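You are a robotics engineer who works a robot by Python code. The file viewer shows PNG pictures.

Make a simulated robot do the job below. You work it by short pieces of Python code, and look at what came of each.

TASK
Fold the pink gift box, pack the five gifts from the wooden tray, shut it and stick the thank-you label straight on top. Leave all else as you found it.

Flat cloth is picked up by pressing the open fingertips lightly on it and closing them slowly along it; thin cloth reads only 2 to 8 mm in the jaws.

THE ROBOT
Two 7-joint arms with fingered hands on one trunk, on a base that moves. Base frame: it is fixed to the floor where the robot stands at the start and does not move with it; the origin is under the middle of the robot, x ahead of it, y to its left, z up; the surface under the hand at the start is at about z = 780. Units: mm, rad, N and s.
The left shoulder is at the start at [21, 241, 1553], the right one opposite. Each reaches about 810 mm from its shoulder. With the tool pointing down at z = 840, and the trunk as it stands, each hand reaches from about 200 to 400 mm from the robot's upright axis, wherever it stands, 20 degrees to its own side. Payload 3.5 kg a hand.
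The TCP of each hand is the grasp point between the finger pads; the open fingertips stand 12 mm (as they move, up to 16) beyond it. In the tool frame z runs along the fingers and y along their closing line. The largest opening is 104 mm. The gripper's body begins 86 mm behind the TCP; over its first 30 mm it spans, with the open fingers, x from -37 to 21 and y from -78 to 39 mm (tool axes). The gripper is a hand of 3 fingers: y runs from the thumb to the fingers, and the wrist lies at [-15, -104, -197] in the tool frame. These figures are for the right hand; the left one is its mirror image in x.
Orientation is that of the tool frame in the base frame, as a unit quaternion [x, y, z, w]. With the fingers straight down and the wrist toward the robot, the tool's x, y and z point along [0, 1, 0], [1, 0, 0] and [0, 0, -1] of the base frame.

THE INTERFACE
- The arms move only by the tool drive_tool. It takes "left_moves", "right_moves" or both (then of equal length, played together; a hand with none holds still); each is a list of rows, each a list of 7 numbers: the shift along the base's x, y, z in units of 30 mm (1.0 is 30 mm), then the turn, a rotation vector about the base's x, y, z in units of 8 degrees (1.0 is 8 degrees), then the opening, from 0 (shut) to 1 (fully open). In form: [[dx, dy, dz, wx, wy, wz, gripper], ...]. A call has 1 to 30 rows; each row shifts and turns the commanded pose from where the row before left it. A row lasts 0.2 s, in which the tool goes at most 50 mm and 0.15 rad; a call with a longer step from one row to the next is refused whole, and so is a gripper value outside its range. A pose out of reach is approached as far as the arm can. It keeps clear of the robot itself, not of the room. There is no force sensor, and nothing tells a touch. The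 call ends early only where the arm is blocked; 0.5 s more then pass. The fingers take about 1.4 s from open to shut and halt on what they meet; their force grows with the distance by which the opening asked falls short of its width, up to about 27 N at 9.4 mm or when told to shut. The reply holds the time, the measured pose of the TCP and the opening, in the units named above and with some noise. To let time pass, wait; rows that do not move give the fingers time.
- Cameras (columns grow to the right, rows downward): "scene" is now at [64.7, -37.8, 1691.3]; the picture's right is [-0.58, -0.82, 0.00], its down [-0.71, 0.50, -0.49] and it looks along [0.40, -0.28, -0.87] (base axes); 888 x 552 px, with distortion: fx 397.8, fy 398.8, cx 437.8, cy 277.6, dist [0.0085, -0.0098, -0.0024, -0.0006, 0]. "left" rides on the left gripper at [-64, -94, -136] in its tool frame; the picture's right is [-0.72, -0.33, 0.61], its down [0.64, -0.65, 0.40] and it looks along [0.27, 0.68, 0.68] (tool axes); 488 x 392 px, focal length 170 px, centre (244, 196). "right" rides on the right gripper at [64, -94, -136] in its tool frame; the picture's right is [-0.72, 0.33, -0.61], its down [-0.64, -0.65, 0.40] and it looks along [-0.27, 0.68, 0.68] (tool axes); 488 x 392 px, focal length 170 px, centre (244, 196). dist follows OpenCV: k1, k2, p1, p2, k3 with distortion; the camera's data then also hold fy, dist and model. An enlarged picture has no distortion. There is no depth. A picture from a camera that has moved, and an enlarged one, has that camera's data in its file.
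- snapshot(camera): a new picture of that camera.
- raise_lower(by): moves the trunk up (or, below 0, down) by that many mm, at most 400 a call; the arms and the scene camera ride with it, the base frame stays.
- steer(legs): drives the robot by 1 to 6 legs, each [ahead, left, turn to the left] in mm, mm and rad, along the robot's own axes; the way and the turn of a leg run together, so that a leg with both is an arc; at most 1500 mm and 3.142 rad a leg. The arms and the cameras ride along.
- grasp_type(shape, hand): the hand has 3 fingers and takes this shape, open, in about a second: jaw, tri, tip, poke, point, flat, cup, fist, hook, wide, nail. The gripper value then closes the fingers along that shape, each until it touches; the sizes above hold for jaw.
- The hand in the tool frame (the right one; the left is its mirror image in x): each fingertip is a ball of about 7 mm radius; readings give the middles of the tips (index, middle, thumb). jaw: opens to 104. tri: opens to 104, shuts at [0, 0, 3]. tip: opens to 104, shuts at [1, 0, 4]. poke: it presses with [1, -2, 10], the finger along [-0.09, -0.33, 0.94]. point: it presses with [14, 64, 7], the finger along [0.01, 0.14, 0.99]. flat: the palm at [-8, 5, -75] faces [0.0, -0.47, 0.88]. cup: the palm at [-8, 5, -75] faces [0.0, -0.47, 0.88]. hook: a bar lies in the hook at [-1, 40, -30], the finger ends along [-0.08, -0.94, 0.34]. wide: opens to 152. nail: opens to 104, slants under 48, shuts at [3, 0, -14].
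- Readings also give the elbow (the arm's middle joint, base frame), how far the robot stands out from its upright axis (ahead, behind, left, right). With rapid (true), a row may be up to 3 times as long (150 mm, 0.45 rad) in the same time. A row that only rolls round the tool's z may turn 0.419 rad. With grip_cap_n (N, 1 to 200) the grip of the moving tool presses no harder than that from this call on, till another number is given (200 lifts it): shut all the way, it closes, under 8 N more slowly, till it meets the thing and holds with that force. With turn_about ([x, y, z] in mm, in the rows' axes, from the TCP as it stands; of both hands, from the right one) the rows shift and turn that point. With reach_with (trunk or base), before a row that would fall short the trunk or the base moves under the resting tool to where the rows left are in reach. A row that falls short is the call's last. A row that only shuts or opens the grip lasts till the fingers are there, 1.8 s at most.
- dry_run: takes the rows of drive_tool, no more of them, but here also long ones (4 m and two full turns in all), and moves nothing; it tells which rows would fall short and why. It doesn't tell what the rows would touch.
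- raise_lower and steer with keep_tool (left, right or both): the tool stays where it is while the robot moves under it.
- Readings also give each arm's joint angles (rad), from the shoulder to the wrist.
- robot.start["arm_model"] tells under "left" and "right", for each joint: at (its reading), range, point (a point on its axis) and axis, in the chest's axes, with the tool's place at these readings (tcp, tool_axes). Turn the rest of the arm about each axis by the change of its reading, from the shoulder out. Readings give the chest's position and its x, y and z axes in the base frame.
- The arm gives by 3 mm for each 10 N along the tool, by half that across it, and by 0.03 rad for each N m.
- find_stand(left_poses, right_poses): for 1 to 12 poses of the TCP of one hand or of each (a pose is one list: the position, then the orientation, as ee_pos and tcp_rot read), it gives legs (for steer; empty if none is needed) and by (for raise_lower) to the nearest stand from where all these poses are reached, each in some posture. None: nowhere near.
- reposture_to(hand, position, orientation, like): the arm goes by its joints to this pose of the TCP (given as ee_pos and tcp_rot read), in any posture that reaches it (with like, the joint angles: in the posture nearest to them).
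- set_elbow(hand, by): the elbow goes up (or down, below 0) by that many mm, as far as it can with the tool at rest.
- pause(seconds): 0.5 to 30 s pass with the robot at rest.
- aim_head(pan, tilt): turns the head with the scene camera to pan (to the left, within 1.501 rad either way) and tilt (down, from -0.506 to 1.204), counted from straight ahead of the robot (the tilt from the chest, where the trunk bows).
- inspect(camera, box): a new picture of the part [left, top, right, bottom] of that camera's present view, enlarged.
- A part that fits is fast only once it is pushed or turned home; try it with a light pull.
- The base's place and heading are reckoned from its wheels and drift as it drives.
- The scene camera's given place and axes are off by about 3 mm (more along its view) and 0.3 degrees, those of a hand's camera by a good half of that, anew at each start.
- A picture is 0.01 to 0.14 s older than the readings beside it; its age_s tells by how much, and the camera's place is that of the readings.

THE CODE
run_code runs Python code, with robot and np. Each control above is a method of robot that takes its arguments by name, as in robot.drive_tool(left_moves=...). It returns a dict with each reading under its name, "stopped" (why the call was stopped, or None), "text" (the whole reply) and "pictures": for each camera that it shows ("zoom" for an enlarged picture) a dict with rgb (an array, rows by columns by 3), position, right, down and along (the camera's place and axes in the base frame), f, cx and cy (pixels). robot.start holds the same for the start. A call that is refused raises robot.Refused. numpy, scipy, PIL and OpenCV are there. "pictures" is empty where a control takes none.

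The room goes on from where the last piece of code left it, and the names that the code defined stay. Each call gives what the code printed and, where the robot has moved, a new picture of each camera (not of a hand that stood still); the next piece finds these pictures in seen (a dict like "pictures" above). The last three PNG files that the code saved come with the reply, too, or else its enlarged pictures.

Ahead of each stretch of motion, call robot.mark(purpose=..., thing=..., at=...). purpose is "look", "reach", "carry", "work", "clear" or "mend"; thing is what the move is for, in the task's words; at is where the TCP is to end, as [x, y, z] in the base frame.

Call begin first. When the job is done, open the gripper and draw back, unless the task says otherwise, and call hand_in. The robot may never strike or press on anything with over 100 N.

Request:
begin()

```text
The code runs in /workdir/runs/start0.
clock: 0.0
left_ee_pos: [281.2, -38.3, 1072.3]
left_tcp_rot: [0.707, 0.707, 0.0, 0.0]
left_width: 103.9
left_shape: jaw
left_fingertips: [[-5.5, 58.2, 2.4], [10.2, 58.9, 3.6], [0.6, -58.6, 1.3]]
left_joint angles: [0.044, 0.028, -1.086, 1.742, -0.52, -1.428, 1.086]
left_elbow: [46.2, 224.9, 1251.1]
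right_ee_pos: [305.1, -349.9, 1056.8]
right_tcp_rot: [0.707, 0.708, 0.0, 0.001]
right_width: 103.6
right_shape: jaw
right_fingertips: [[6.7, 58.2, 2.6], [-10.5, 58.9, 4.5], [-0.5, -58.6, 2.3]]
right_joint angles: [-0.476, 0.569, 0.023, 1.97, 0.354, -0.817, 0.265]
right_elbow: [-69.2, -403.7, 1314.8]
trunk travel left (down, up): [-647.0, 107.0]
robot x, y, heading: [3.2, -1.4, 0.001]
stands out: [381.0, 240.0, 305.0, 472.0]
chest position: [0.2, 0.2, 1553.7]
chest axes: [[1.0, 0.0, -0.0024], [0.0, 1.0, 0.0], [0.0024, 0.0, 1.0]]
head pan, tilt: [-0.616, 1.063]
at 0 s; pictures: scene, right, left
```

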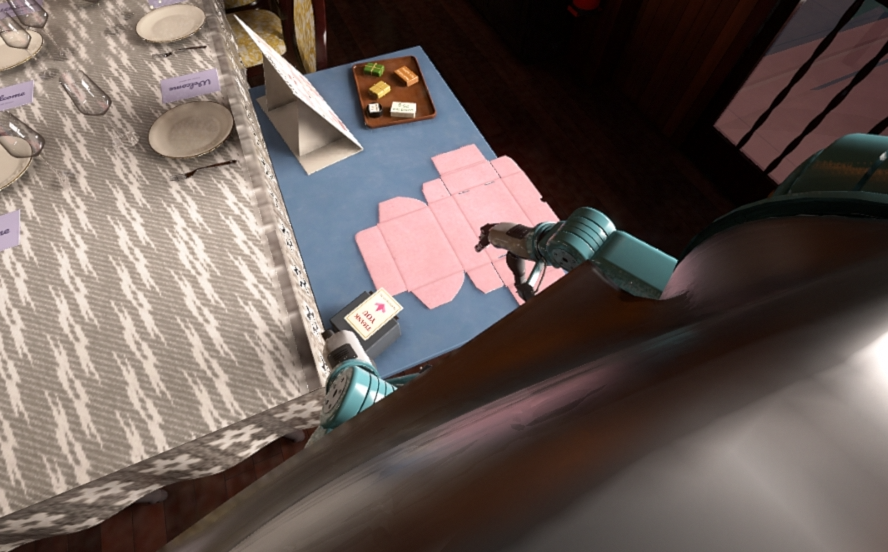

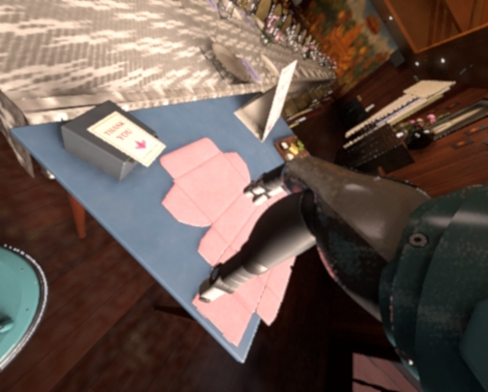

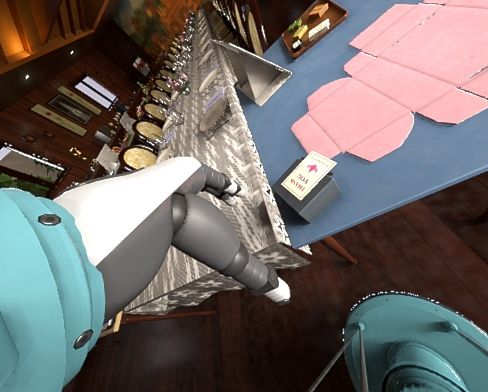

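```python
import numpy as np, cv2
from PIL import Image
print(robot.start.keys())
for k,v in robot.start['pictures'].items():
    print(k,{a:b for a,b in v.items() if a!='rgb'})
print(robot.start['arm_model'])
print(robot.start['text'])
r=robot.inspect(camera='scene',box=[340,130,580,320])
r=robot.inspect(camera='scene',box=[230,10,400,190])
r=robot.inspect(camera='scene',box=[335,40,455,140])
```

```text
dict_keys(['stopped', 'text', 'clock', 'left_ee_pos', 'left_tcp_rot', 'left_width', 'left_shape', 'left_fingertips', 'left_joint angles', 'left_elbow', 'right_ee_pos', 'right_tcp_rot', 'right_width', 'right_shape', 'right_fingertips', 'right_joint angles', 'right_elbow', 'trunk travel left (down, up)', 'robot x, y, heading', 'stands out', 'chest position', 'chest axes', 'head pan, tilt', 'pictures', 'arm_model'])
scene {'position': array([  64.7,  -37.8, 1691.3]), 'right': array([-0.5776, -0.8163,  0.    ]), 'down': array([-0.7136,  0.5049, -0.4857]), 'along': array([ 0.3964, -0.2805, -0.8741]), 'f': 397.8, 'cx': 437.8, 'cy': 277.6, 'fy': 398.8, 'dist': array([ 0.0085, -0.0098, -0.0024, -0.0006,  0.    ]), 'model': 'radial', 'age_s': 0.078}
right {'position': array([ 211. , -284.6, 1193.7]), 'right': array([ 0.3255, -0.7188,  0.6142]), 'down': array([-0.6526, -0.6409, -0.4042]), 'along': array([ 0.6843, -0.2694, -0.6778]), 'f': 169.6, 'cx': 244.0, 'cy': 196.0, 'age_s': 0.063}
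left {'position': array([ 187.3, -103.3, 1206.1]), 'right': array([-0.3253, -0.7192, -0.614 ]), 'down': array([-0.6514,  0.6411, -0.4059]), 'along': array([ 0.6855,  0.268 , -0.677 ]), 'f': 169.6, 'cx': 244.0, 'cy': 196.0, 'age_s': 0.064}
{'left': {'at': [0.04381, 0.02845, -1.0849, 1.74219, -0.51958, -1.42855, 1.08577], 'range': [[-1.15192, 2.96706], [-0.40143, 2.56563], [-2.56563, 2.56563], [0.03491, 2.51327], [-2.86234, 2.86234], [-2.00713, 2.00713], [-3.00197, 3.00197]], 'point': [[20.0, 173.5, 0.0], [20.0, 240.5, 0.0], [24.0, 243.1, -90.4], [46.6, 223.7, -301.3], [90.5, 142.1, -314.8], [176.4, -23.7, -283.5], [209.6, -23.7, -327.3]], 'axis': [[0.0, -1.0, 0.0], [0.999, 0.0, 0.0437], [-0.0437, -0.0284, 0.9986], [-0.8828, -0.4668, -0.0519], [-0.4534, 0.8758, -0.1658], [-0.7053, -0.4662, -0.5341], [-0.6038, 0.0002, 0.7972]], 'slides': [False, False, False, False, False, False, False], 'tcp': [281.3, -38.8, -480.5], 'tool_axes': [[0.0002, 1.0, -0.0002], [1.0, -0.0002, 0.0025], [0.0025, -0.0002, -1.0]]}, 'right': {'at': [-0.47647, 0.56915, 0.02304, 1.97013, 0.355, -0.81664, 0.26494], 'range': [[-1.15192, 2.96706], [-0.40143, 2.56563], [-2.56563, 2.56563], [0.03491, 2.51327], [-2.86234, 2.86234], [-2.00713, 2.00713], [-3.00197, 3.00197]], 'point': [[20.0, -173.5, 0.0], [20.0, -240.5, 0.0], [-15.0, -289.3, -67.7], [-70.8, -403.6, -238.6], [15.7, -401.0, -274.2], [200.1, -364.8, -297.2], [233.3, -364.8, -341.0]], 'axis': [[0.0, -1.0, 0.0], [-0.8886, 0.0, 0.4587], [-0.3864, -0.5389, -0.7485], [0.2266, -0.8421, 0.4894], [0.9739, 0.1916, -0.1213], [0.2096, -0.9648, 0.1587], [0.6037, 0.0001, -0.7972]], 'slides': [False, False, False, False, False, False, False], 'tcp': [305.0, -349.7, -494.2], 'tool_axes': [[-0.0009, 1.0, -0.0006], [1.0, 0.0009, 0.0024], [0.0024, -0.0006, -1.0]]}}
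clock: 0.0
left_ee_pos: [281.2, -38.3, 1072.3]
left_tcp_rot: [0.707, 0.707, 0.0, 0.0]
left_width: 103.9
left_shape: jaw
left_fingertips: [[-5.5, 58.2, 2.4], [10.2, 58.9, 3.6], [0.6, -58.6, 1.3]]
left_joint angles: [0.044, 0.028, -1.086, 1.742, -0.52, -1.428, 1.086]
left_elbow: [46.2, 224.9, 1251.1]
right_ee_pos: [305.1, -349.9, 1056.8]
right_tcp_rot: [0.707, 0.708, 0.0, 0.001]
right_width: 103.6
right_shape: jaw
right_fingertips: [[6.7, 58.2, 2.6], [-10.5, 58.9, 4.5], [-0.5, -58.6, 2.3]]
right_joint angles: [-0.476, 0.569, 0.023, 1.97, 0.354, -0.817, 0.265]
right_elbow: [-69.2, -403.7, 1314.8]
trunk travel left (down, up): [-647.0, 107.0]
robot x, y, heading: [3.2, -1.4, 0.001]
stands out: [381.0, 240.0, 305.0, 472.0]
chest position: [0.2, 0.2, 1553.7]
chest axes: [[1.0, 0.0, -0.0024], [0.0, 1.0, 0.0], [0.0024, 0.0, 1.0]]
head pan, tilt: [-0.616, 1.063]
at 0 s; pictures: 002_zoom.png, 003_zoom.png, 004_zoom.png
```

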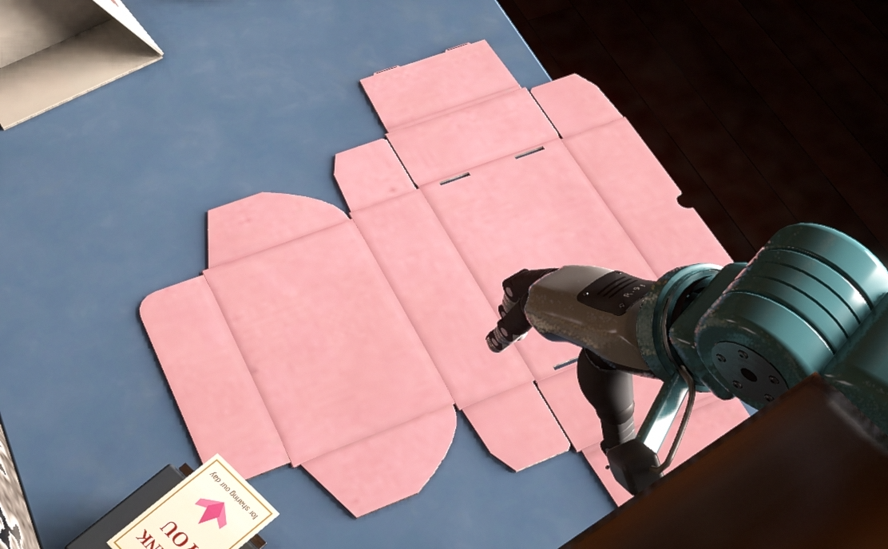

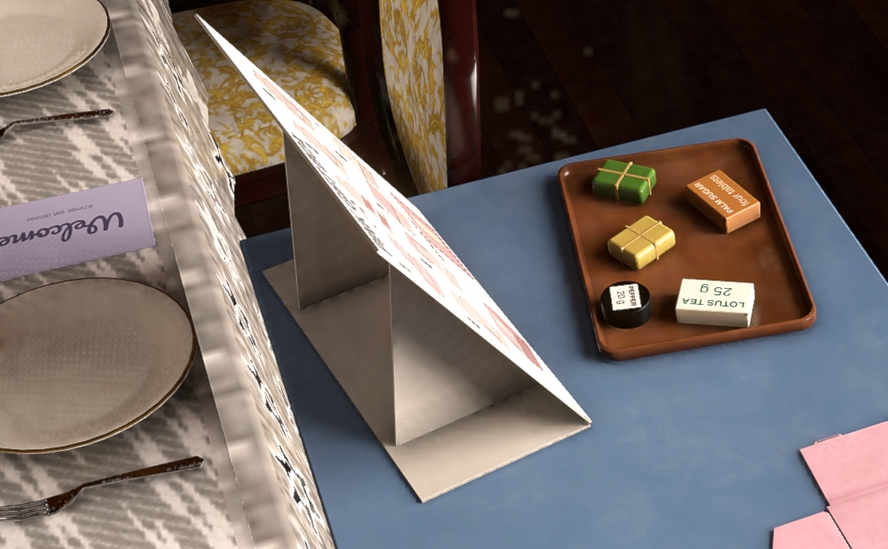

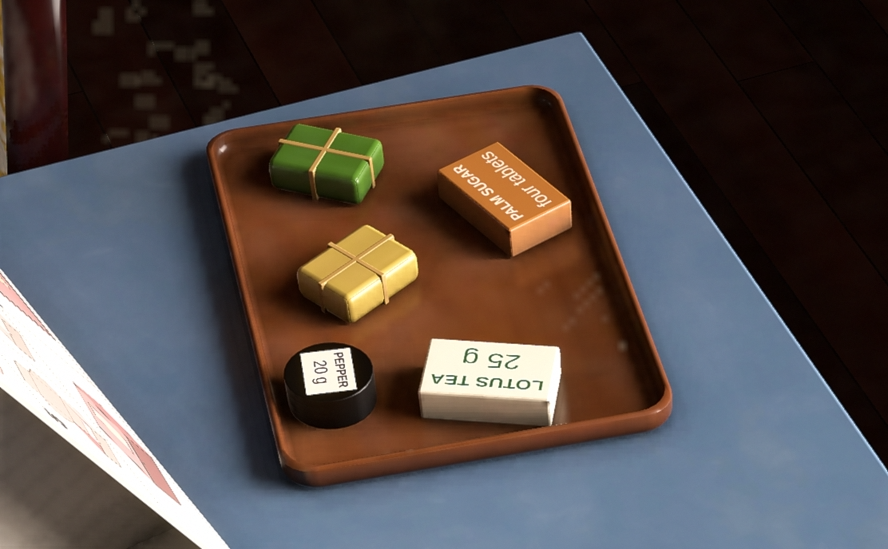

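```python
from scipy.spatial.transform import Rotation as Rot
def proj(c,P):
    P=np.asarray(P,float); d=P-c['position']
    z=d@c['along']; x=(d@c['right'])/z; y=(d@c['down'])/z
    if 'dist' in c and c['dist'] is not None:
        k1,k2,p1,p2,k3=c['dist']; r2=x*x+y*y; s=1+k1*r2+k2*r2**2+k3*r2**3
        x,y=x*s+2*p1*x*y+p2*(r2+2*x*x), y*s+p1*(r2+2*y*y)+2*p2*x*y
    return np.stack([c['f']*x+c['cx'], c.get('fy',c['f'])*y+c['cy']],-1)
def ray(c,u,v):
    x=(u-c['cx'])/c['f']; y=(v-c['cy'])/c.get('fy',c['f'])
    if 'dist' in c and c['dist'] is not None:
        p=cv2.undistortPoints(np.array([[[x,y]]],float),np.eye(3),np.array(c['dist'],float))[0,0]; x,y=p
    d=c['along']+x*c['right']+y*c['down']; return d/np.linalg.norm(d)
def onz(c,u,v,z):
    d=ray(c,u,v); return c['position']+d*(z-c['position'][2])/d[2]
def tri(obs):
    A=np.zeros((3,3));b=np.zeros(3)
    for c,u,v in obs:
        d=ray(c,u,v);M=np.eye(3)-np.outer(d,d);A+=M;b+=M@c['position']
    p=np.linalg.solve(A,b)
    return p,[np.round(proj(c,p)-[u,v],1) for c,u,v in obs]
def ortho(c,x0,x1,y0,y1,z,s=2,grid=50,name=None):
    # picture: up=+x, left=+y
    xs=np.arange(x1,x0,-1/s); ys=np.arange(y1,y0,-1/s)
    X,Y=np.meshgrid(xs,ys,indexing='ij'); P=np.stack([X,Y,np.full_like(X,z)],-1)
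    uv=proj(c,P).astype(np.float32)
    im=cv2.remap(np.ascontiguousarray(c['rgb']),uv[...,0],uv[...,1],cv2.INTER_CUBIC)
    if grid:
        ov=im.copy()
        for x in range(int(np.ceil(x0/grid))*grid,int(x1)+1,grid):
            r=int(round((x1-x)*s)); cv2.line(ov,(0,r),(im.shape[1],r),(0,255,0),1); cv2.putText(im,str(x),(2,r-2),0,0.45,(255,255,0),1);cv2.putText(ov,str(x),(2,r-2),0,0.45,(255,255,0),1)
        for y in range(int(np.ceil(y0/grid))*grid,int(y1)+1,grid):
            r=int(round((y1-y)*s)); cv2.line(ov,(r,0),(r,im.shape[0]),(0,255,0),1); cv2.putText(im,str(y),(r+2,12),0,0.45,(255,255,0),1);cv2.putText(ov,str(y),(r+2,12),0,0.45,(255,255,0),1)
        im=cv2.addWeighted(im,0.7,ov,0.3,0)
    if name: Image.fromarray(im).save(name)
    return im
S0=robot.start['pictures']
Z1=robot.inspect(camera='scene',box=[300,100,620,380])['pictures']['zoom']
print({a:b for a,b in Z1.items() if a!='rgb'},Z1['rgb'].shape)
ortho(S0['scene'],100,1050,-750,50,780,s=1.1,name='o1.png')
ortho(S0['left'],100,1050,-750,50,780,s=1.1,name='o2.png')
ortho(S0['right'],100,1050,-750,50,780,s=1.1,name='o3.png');
```

```text
{'position': array([  64.7,  -37.8, 1691.3]), 'right': array([-0.5776, -0.8163,  0.    ]), 'down': array([-0.7136,  0.5049, -0.4857]), 'along': array([ 0.3964, -0.2805, -0.8741]), 'f': 783.9, 'cx': 400.0, 'cy': 347.4, 'age_s': 0.078} (549, 888, 3)
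at 0 s; pictures: o1.png, o2.png, o3.png
```

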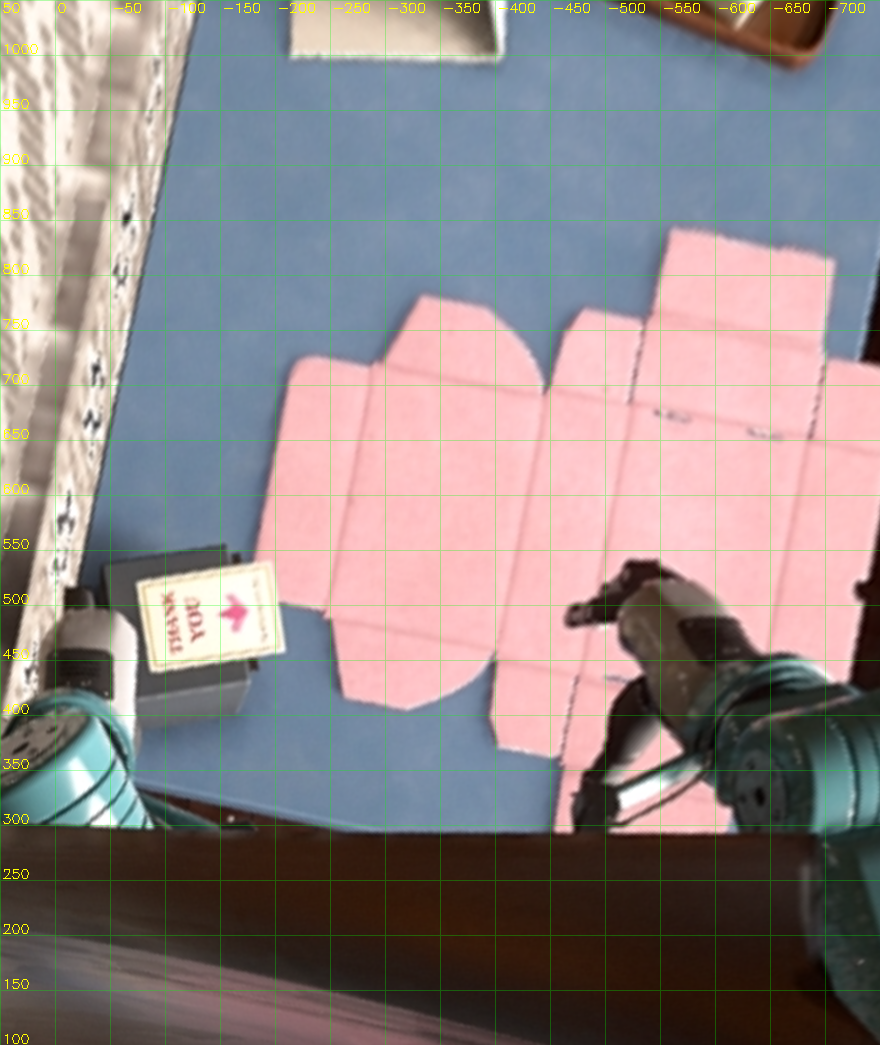

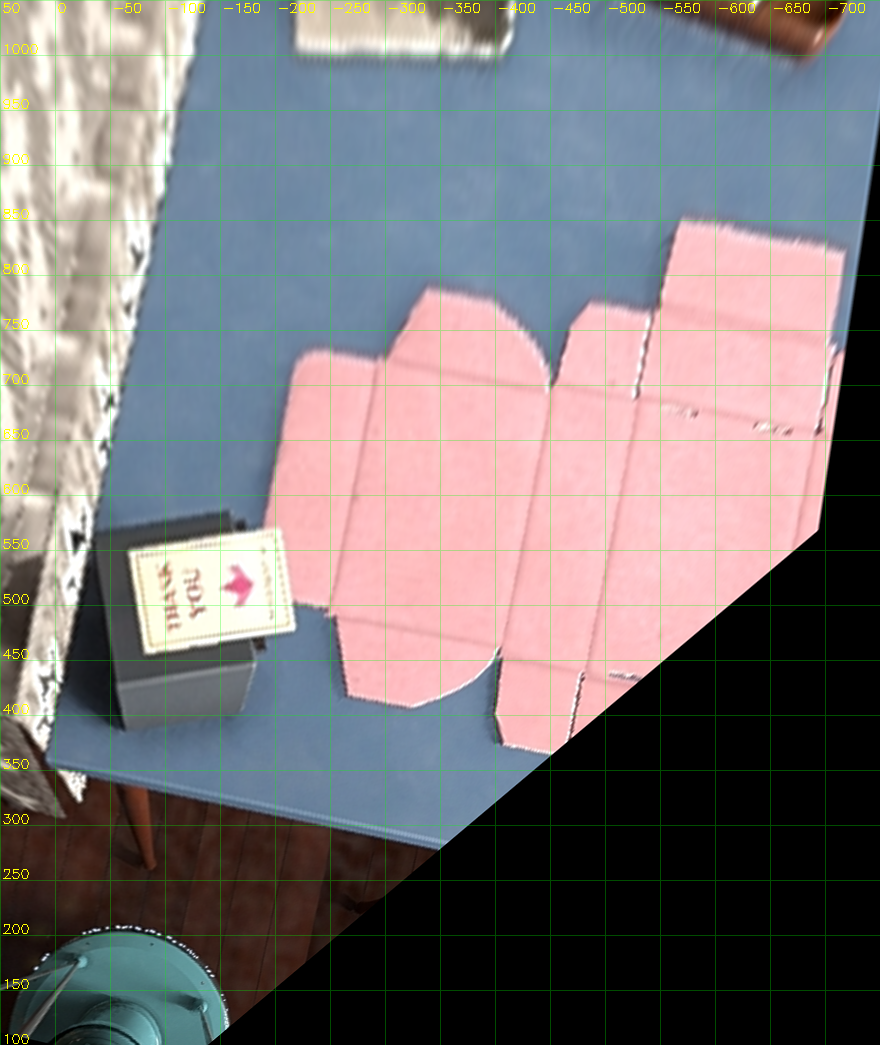

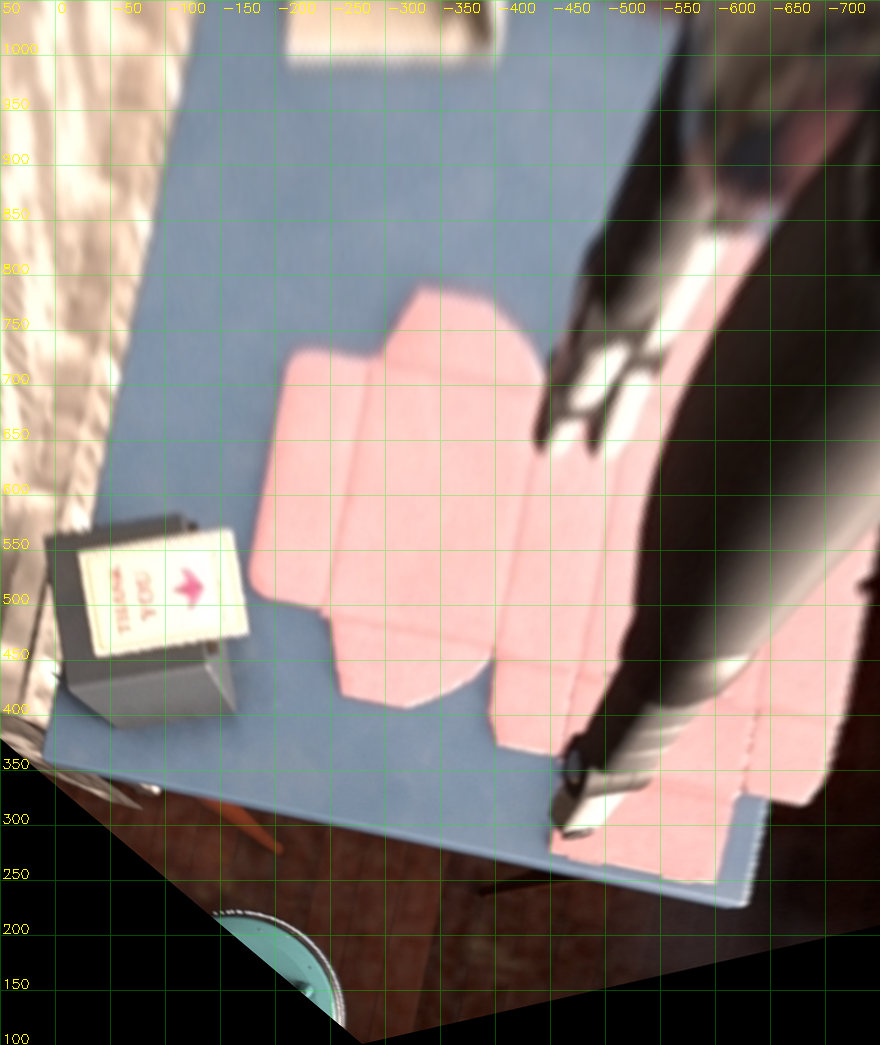

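```python
robot.mark(purpose="look",thing="floor beside the table",at=[305,-350,1057])
r=robot.aim_head(pan=-1.25,tilt=0.75)
c=r['pictures']['scene']
g=(255*(c['rgb']/255.)**0.45).astype(np.uint8)
Image.fromarray(g).save('g.png')
c2=dict(c);c2['rgb']=g
ortho(c2,-1000,2000,-2500,500,0,s=0.3,grid=250,name='floor.png');
```

```text
Traceback (most recent call last):
  File "code3", line 4, in <module>
    c=r['pictures']['scene']
      ~~~~~~~~~~~~~^^^^^^^^^
KeyError: 'scene'
at 1 s; pictures: scene
```

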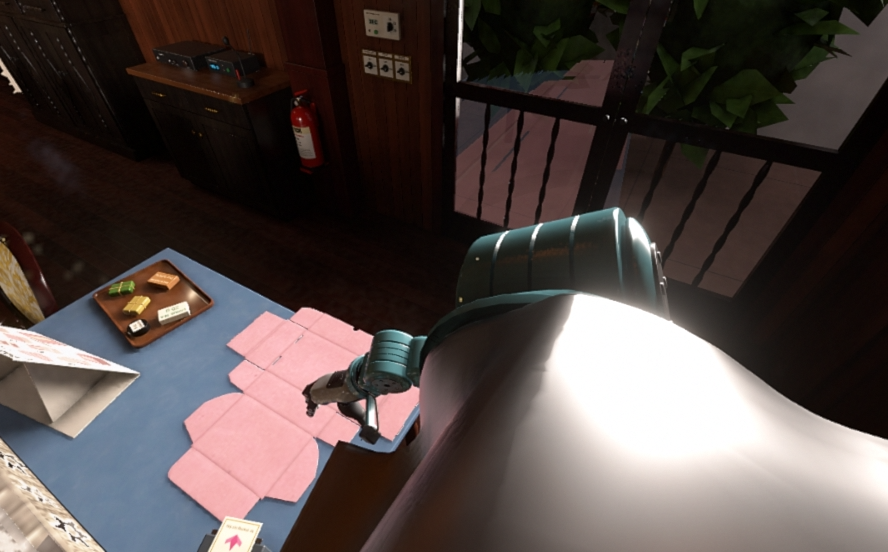

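```python
print(r['text'])
c=seen['scene']; S1=c
g=(255*(c['rgb']/255.)**0.45).astype(np.uint8)
Image.fromarray(g).save('g.png')
c2=dict(c);c2['rgb']=g
ortho(c2,-1000,2500,-3000,500,0,s=0.28,grid=250,name='floor.png');
for uv in [(440,232),(735,298),(300,215),(180,185)]: print(onz(c,*uv,0))
for uv in [(167,248),(290,308)]: print(onz(c,*uv,785))
```

```text
clock: 1.4
left_ee_pos: [281.2, -38.3, 1072.2]
left_tcp_rot: [0.707, 0.707, 0.0, 0.0]
left_width: 103.9
left_shape: jaw
left_fingertips: [[-5.5, 58.2, 2.4], [10.2, 58.9, 3.6], [0.6, -58.6, 1.3]]
left_joint angles: [0.044, 0.028, -1.086, 1.742, -0.52, -1.428, 1.086]
left_elbow: [46.2, 224.9, 1251.1]
right_ee_pos: [305.1, -349.9, 1056.8]
right_tcp_rot: [0.707, 0.708, 0.0, 0.001]
right_width: 103.6
right_shape: jaw
right_fingertips: [[6.7, 58.2, 2.6], [-10.5, 58.9, 4.5], [-0.5, -58.6, 2.3]]
right_joint angles: [-0.476, 0.569, 0.023, 1.97, 0.354, -0.817, 0.265]
right_elbow: [-69.2, -403.7, 1314.8]
trunk travel left (down, up): [-647.0, 107.0]
robot x, y, heading: [3.2, -1.4, 0.001]
stands out: [381.0, 240.0, 305.0, 472.0]
chest position: [0.2, 0.2, 1553.7]
chest axes: [[1.0, 0.0, -0.0024], [0.0, 1.0, 0.0], [0.0024, 0.0, 1.0]]
head pan, tilt: [-1.251, 0.752]
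[  749.18147859 -2275.93365789     0.        ]
[-1128.39222138 -2203.01500969     0.        ]
[ 1818.65744161 -2143.66951803     0.        ]
[ 3005.25512557 -2205.50300066     0.        ]
[1349.30668399 -855.59244161  785.        ]
[ 748.39651191 -740.79531117  785.        ]
at 1 s; pictures: g.png, floor.png
```

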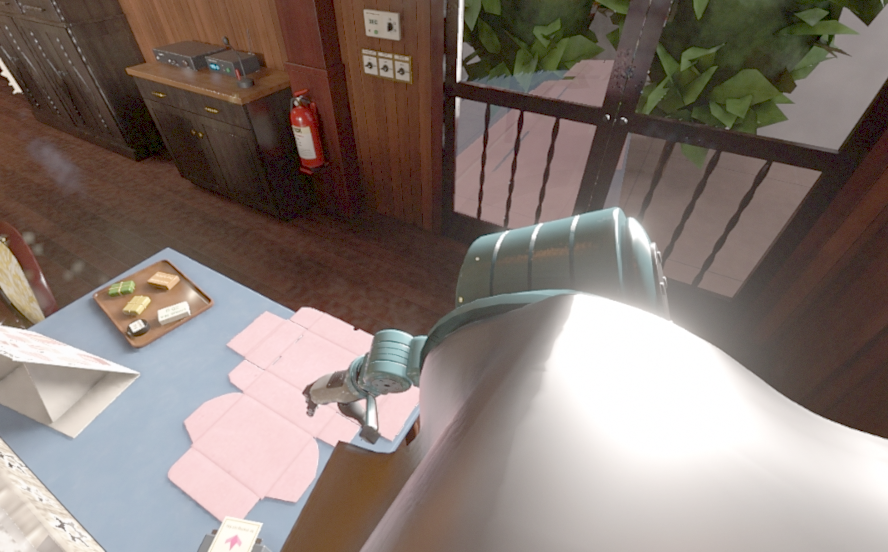

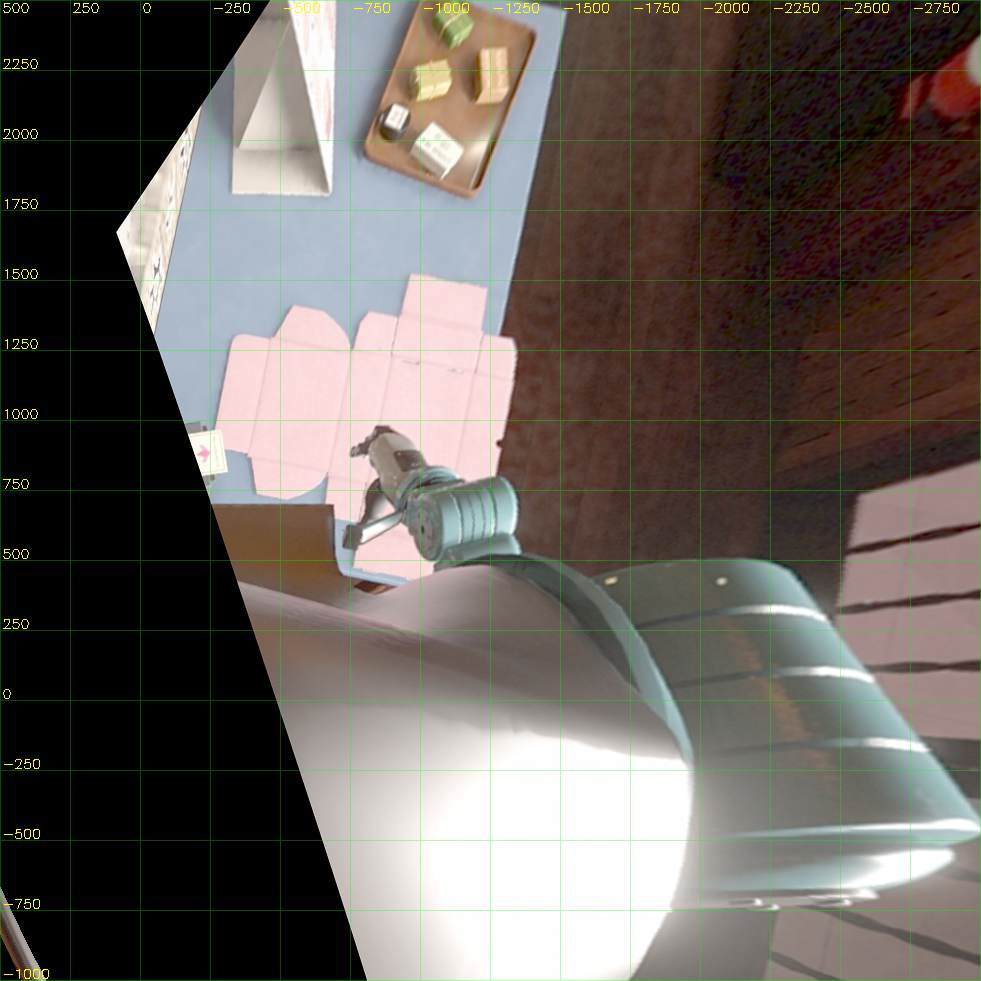

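```python
ZL=robot.inspect(camera='left',box=[270,0,488,175])['pictures']['zoom']
ZR=robot.inspect(camera='right',box=[140,120,320,370])['pictures']['zoom']
ZS=robot.inspect(camera='scene',box=[150,290,440,530])['pictures']['zoom']
# table height by photo-consistency of the pink outline
def pinkmask(im):
    im=im.astype(float); return np.clip((im[...,0]-im[...,2]+30)/60,0,1)
for z in range(774,798,2):
    a=pinkmask(ortho(Z1,560,870,-620,-170,z,s=1,grid=0)); 
    b=pinkmask(ortho(S0['left'],560,870,-620,-170,z,s=1,grid=0))
    a=a[:,:260];b=b[:,:260]
    c_=pinkmask(ortho(S0['right'],560,870,-620,-170,z,s=1,grid=0))[:,:260]
    print(z,np.abs(a-b).mean().round(4),np.abs(a-c_)[:,:230].mean().round(4),np.abs(b-c_)[:,:230].mean().round(4))
```

```text
774 0.0345 0.0632 0.0474
776 0.0317 0.0573 0.0443
778 0.0289 0.0515 0.0412
780 0.0262 0.0458 0.0382
782 0.0236 0.0401 0.0353
784 0.021 0.0345 0.0324
786 0.0185 0.0289 0.0295
788 0.0161 0.0234 0.0267
790 0.0142 0.0184 0.024
792 0.0132 0.0151 0.0215
794 0.0133 0.0137 0.019
796 0.0146 0.0138 0.0166
at 1 s; pictures: 008_zoom.png, 009_zoom.png, 010_zoom.png
```

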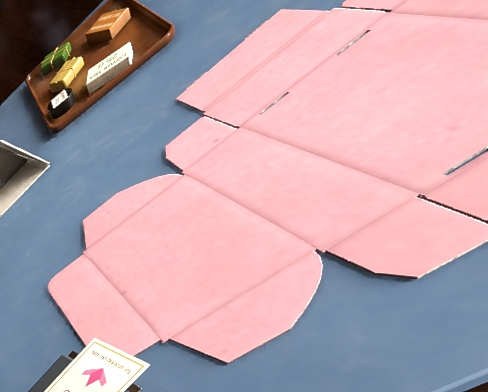

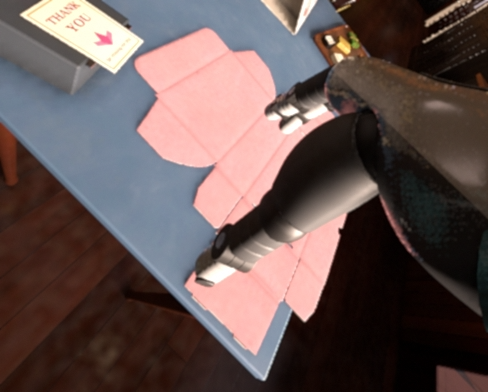

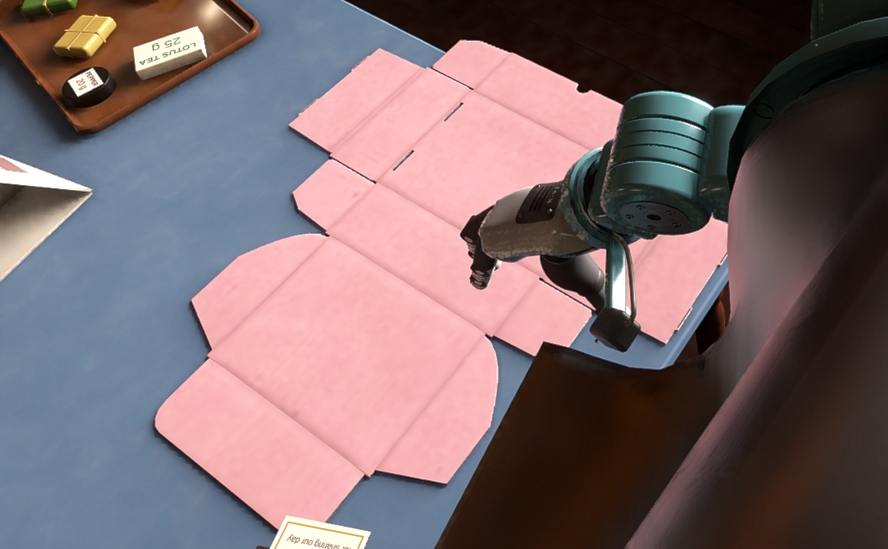

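```python
def gam(c,g=0.45):
    c2=dict(c);c2['rgb']=(255*(c['rgb']/255.)**g).astype(np.uint8);return c2
Image.fromarray(cv2.resize(gam(S0['right'])['rgb'],None,fx=2,fy=2)).save('g.png')
ortho(gam(S0['right']),-800,1200,-2000,500,0,s=0.35,grid=250,name='floor.png');
def twist_to(p0,p1):
    th=p1[2]-p0[2]; d=np.array(p1[:2])-np.array(p0[:2]); a=-(p0[2]+th/2)
    v=np.array([[np.cos(a),-np.sin(a)],[np.sin(a),np.cos(a)]])@d/np.sinc(th/2/np.pi)
    return [float(v[0]),float(v[1]),float(th)]
def sim(p,leg,n=30):
    out=[]
    for t in np.linspace(0,1,n):
        th=leg[2]*t;a=p[2]+th/2
        d=np.array([[np.cos(a),-np.sin(a)],[np.sin(a),np.cos(a)]])@np.array(leg[:2])*t*np.sinc(th/2/np.pi)
        out.append([p[0]+d[0],p[1]+d[1],p[2]+th])
    return np.array(out)
ortho(Z1,250,900,-800,-150,792,s=1.5,name='o1.png');
```

```text
at 1 s; pictures: g.png, floor.png, o1.png
```

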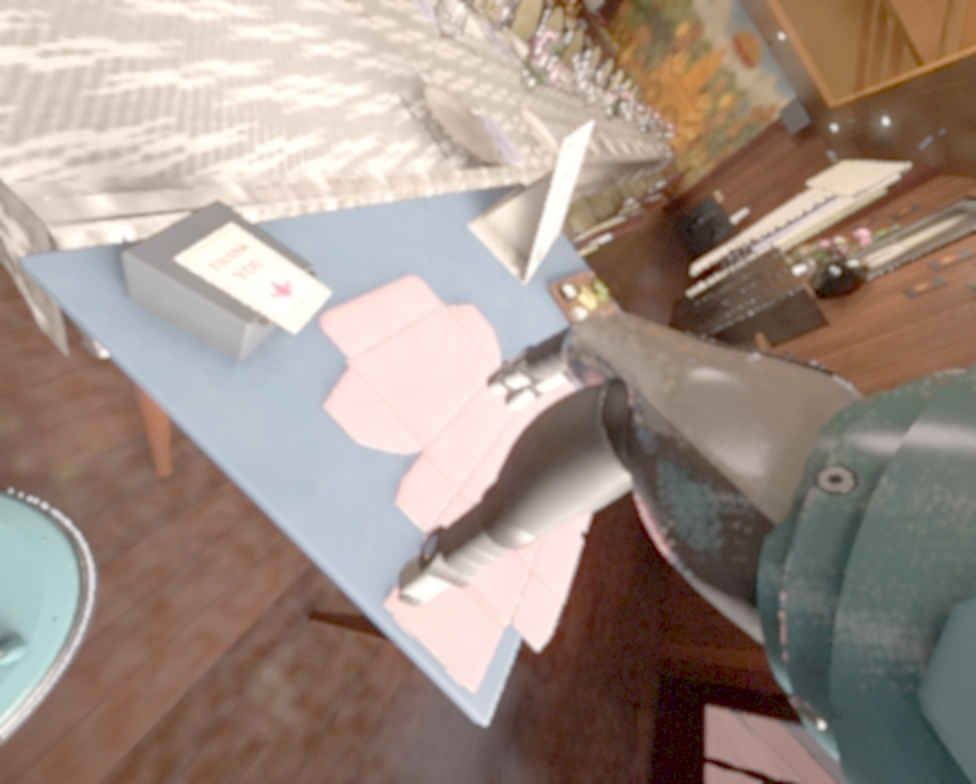

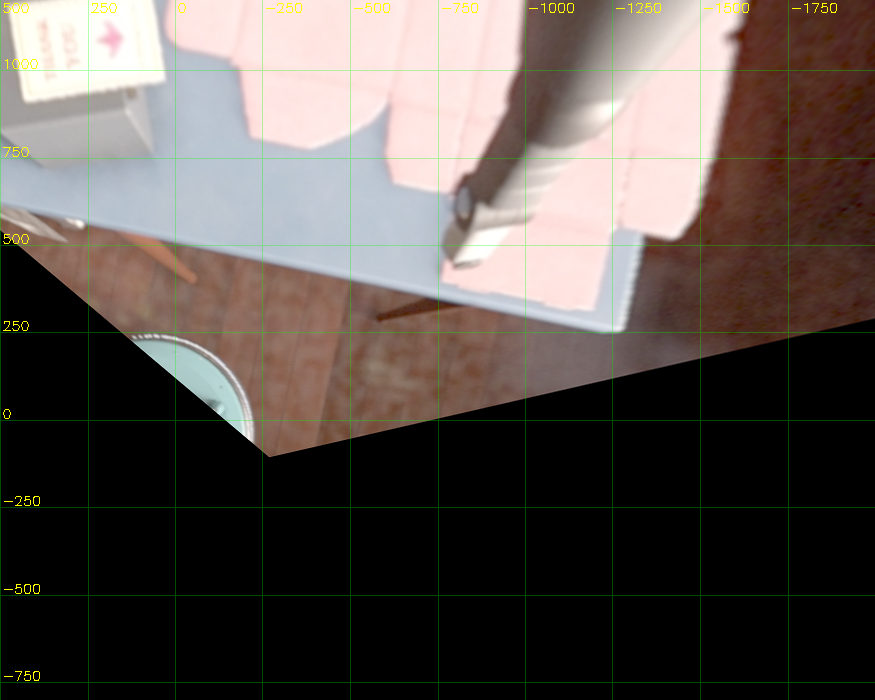

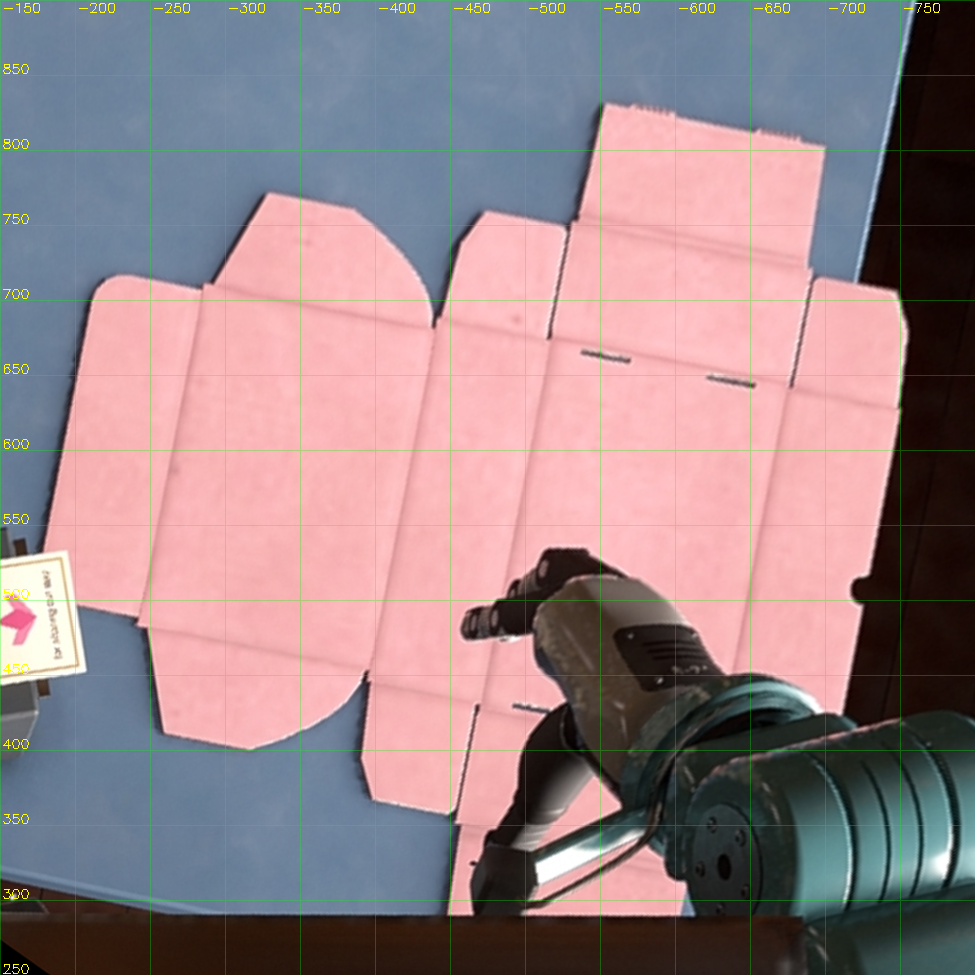

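```python
P0=[3.2,-1.4,0.001]; P1=[-150,-600,0.05]; P2=[215,-1010,1.368]; P3=[444,-1024,1.368]
legs=[twist_to(P0,P1),twist_to(P1,P2),twist_to(P2,P3)]
p=P0
for l in legs:
    s=sim(p,l);p=s[-1];print(np.round(l,2),np.round(p,2),np.linalg.norm(s[:,:2]-[228,-625],axis=1).min())
robot.mark(purpose="reach",thing="pink gift box",at=[850,-795,1057])
r=robot.steer(legs=legs)
print(r['text'])
r=robot.aim_head(pan=-0.12,tilt=0.98)
```

```text
[-1.6843e+02 -5.9456e+02  5.0000e-02] [-1.5e+02 -6.0e+02  5.0e-02] 373.8415214985346
[  10.87 -590.67    1.32] [  215.   -1010.       1.37] 359.4717931506532
[  32.41 -227.13    0.  ] [  444.   -1024.       1.37] 385.21941799447234
clock: 10.5
left_ee_pos: [544.2, -765.9, 1071.1]
left_tcp_rot: [0.121, 0.993, 0.0, -0.001]
left_width: 103.9
left_shape: jaw
left_fingertips: [[-5.5, 58.2, 2.4], [10.2, 58.9, 3.6], [0.6, -58.6, 1.3]]
left_joint angles: [0.119, 0.065, -1.164, 1.742, -0.461, -1.471, 1.164]
left_elbow: [226.7, -909.3, 1253.1]
right_ee_pos: [850.9, -816.2, 1057.5]
right_tcp_rot: [0.12, 0.993, 0.0, 0.001]
right_width: 103.6
right_shape: jaw
right_fingertips: [[6.7, 58.2, 2.6], [-10.5, 58.9, 4.5], [-0.5, -58.6, 2.3]]
right_joint angles: [-0.476, 0.569, 0.023, 1.97, 0.354, -0.817, 0.265]
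right_elbow: [812.5, -1195.2, 1313.8]
trunk travel left (down, up): [-647.0, 107.0]
robot x, y, heading: [438.1, -1029.9, 1.332]
stands out: [381.0, 240.0, 304.0, 473.0]
chest position: [439.2, -1027.3, 1552.4]
chest axes: [[0.2381, 0.9712, -0.0027], [-0.9712, 0.2381, 0.0009], [0.0015, 0.0024, 1.0]]
head pan, tilt: [-1.251, 0.752]
cut short: leg 2
at 12 s; pictures: scene, right, left
```

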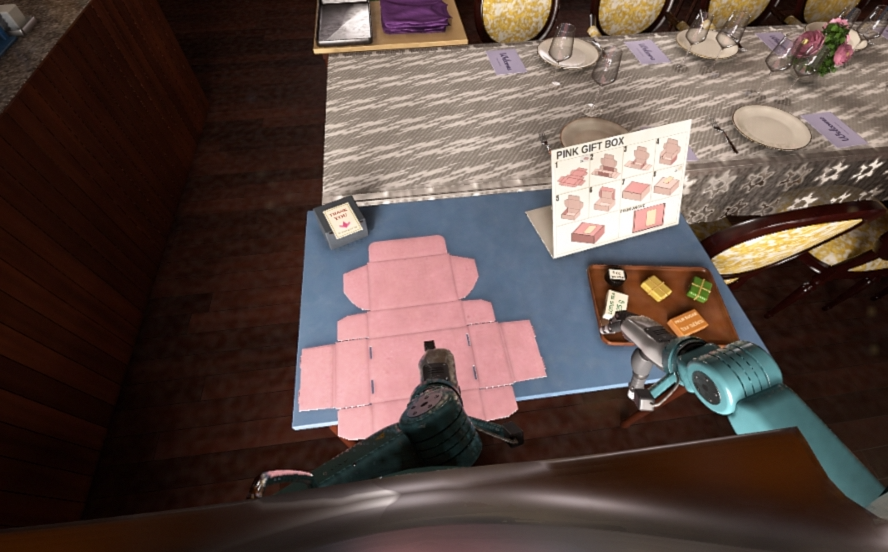

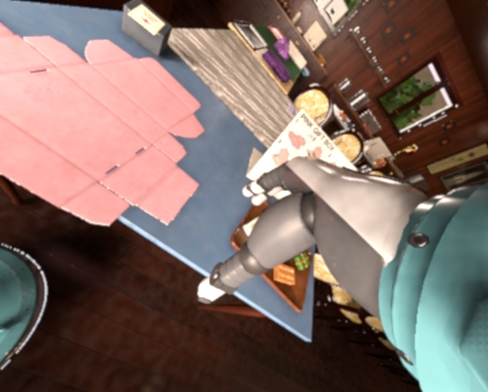

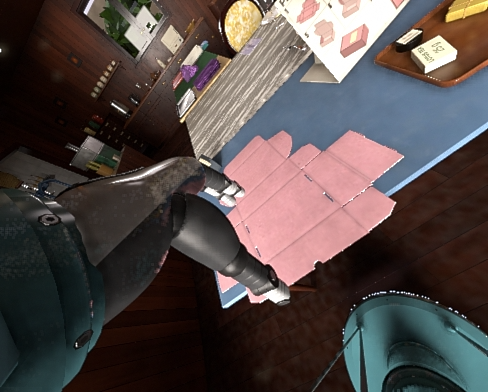

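```python
print(r['stopped'])
S2=dict(seen)
C=robot.inspect(camera='scene',box=[535,110,705,265])['pictures']['zoom']
Ca=robot.inspect(camera='scene',box=[545,135,630,215])['pictures']['zoom']
Cb=robot.inspect(camera='scene',box=[612,125,697,205])['pictures']['zoom']
```

```text
None
at 12 s; pictures: 014_zoom.png, 015_zoom.png, 016_zoom.png
```

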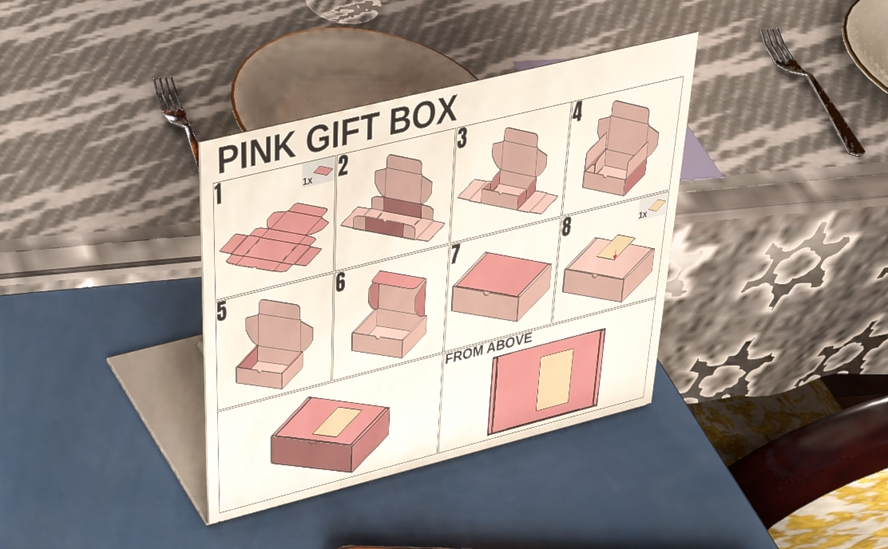

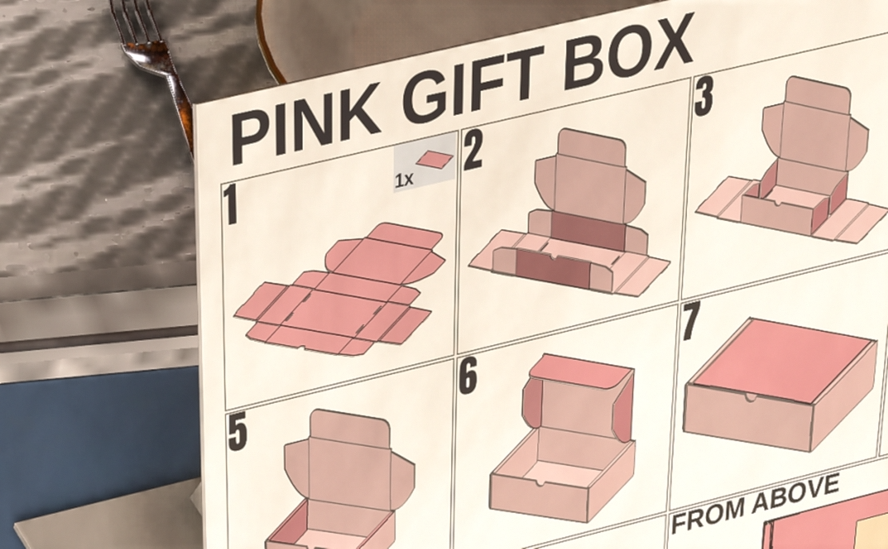

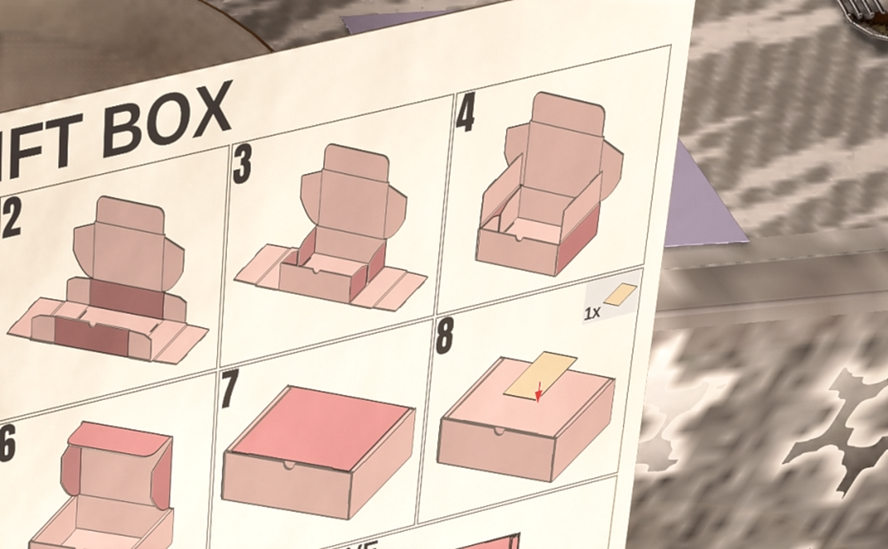

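```python
Cc=robot.inspect(camera='scene',box=[560,190,690,255])['pictures']['zoom']
# rectify card
src=np.float32([[200,141],[698,33],[651,404],[208,523]]);dst=np.float32([[0,0],[1260,0],[1260,1000],[0,1000]])
Image.fromarray(cv2.warpPerspective(C['rgb'],cv2.getPerspectiveTransform(src,dst),(1260,1000),flags=cv2.INTER_CUBIC)).save('card.png')
Z2=robot.inspect(camera='scene',box=[280,185,570,450])['pictures']['zoom']
ZR2=robot.inspect(camera='right',box=[0,0,250,240])['pictures']['zoom']
ZL2=robot.inspect(camera='left',box=[200,110,420,320])['pictures']['zoom']
# working frame W: origin near the box floor's centre, x = away from the robot, y = left
class F: pass
W=F(); W.o=np.array([536.,-573.,0]); W.h=1.368
def Wrot(): return Rot.from_euler('z',W.h).as_matrix()
def w2b(p): return np.asarray(p,float)@Wrot().T+W.o
def b2w(p): return (np.asarray(p,float)-W.o)@Wrot()
def camW(c):
    c2=dict(c); c2['position']=b2w(c['position'])
    for k in ('right','down','along'): c2[k]=c[k]@Wrot()
    return c2
ortho(camW(Z2),-200,550,-350,350,792,s=1.4,name='o1.png')
ortho(camW(ZR2),-200,550,-350,350,792,s=1.4,name='o2.png');
```

```text
at 12 s; pictures: card.png, o1.png, o2.png
```

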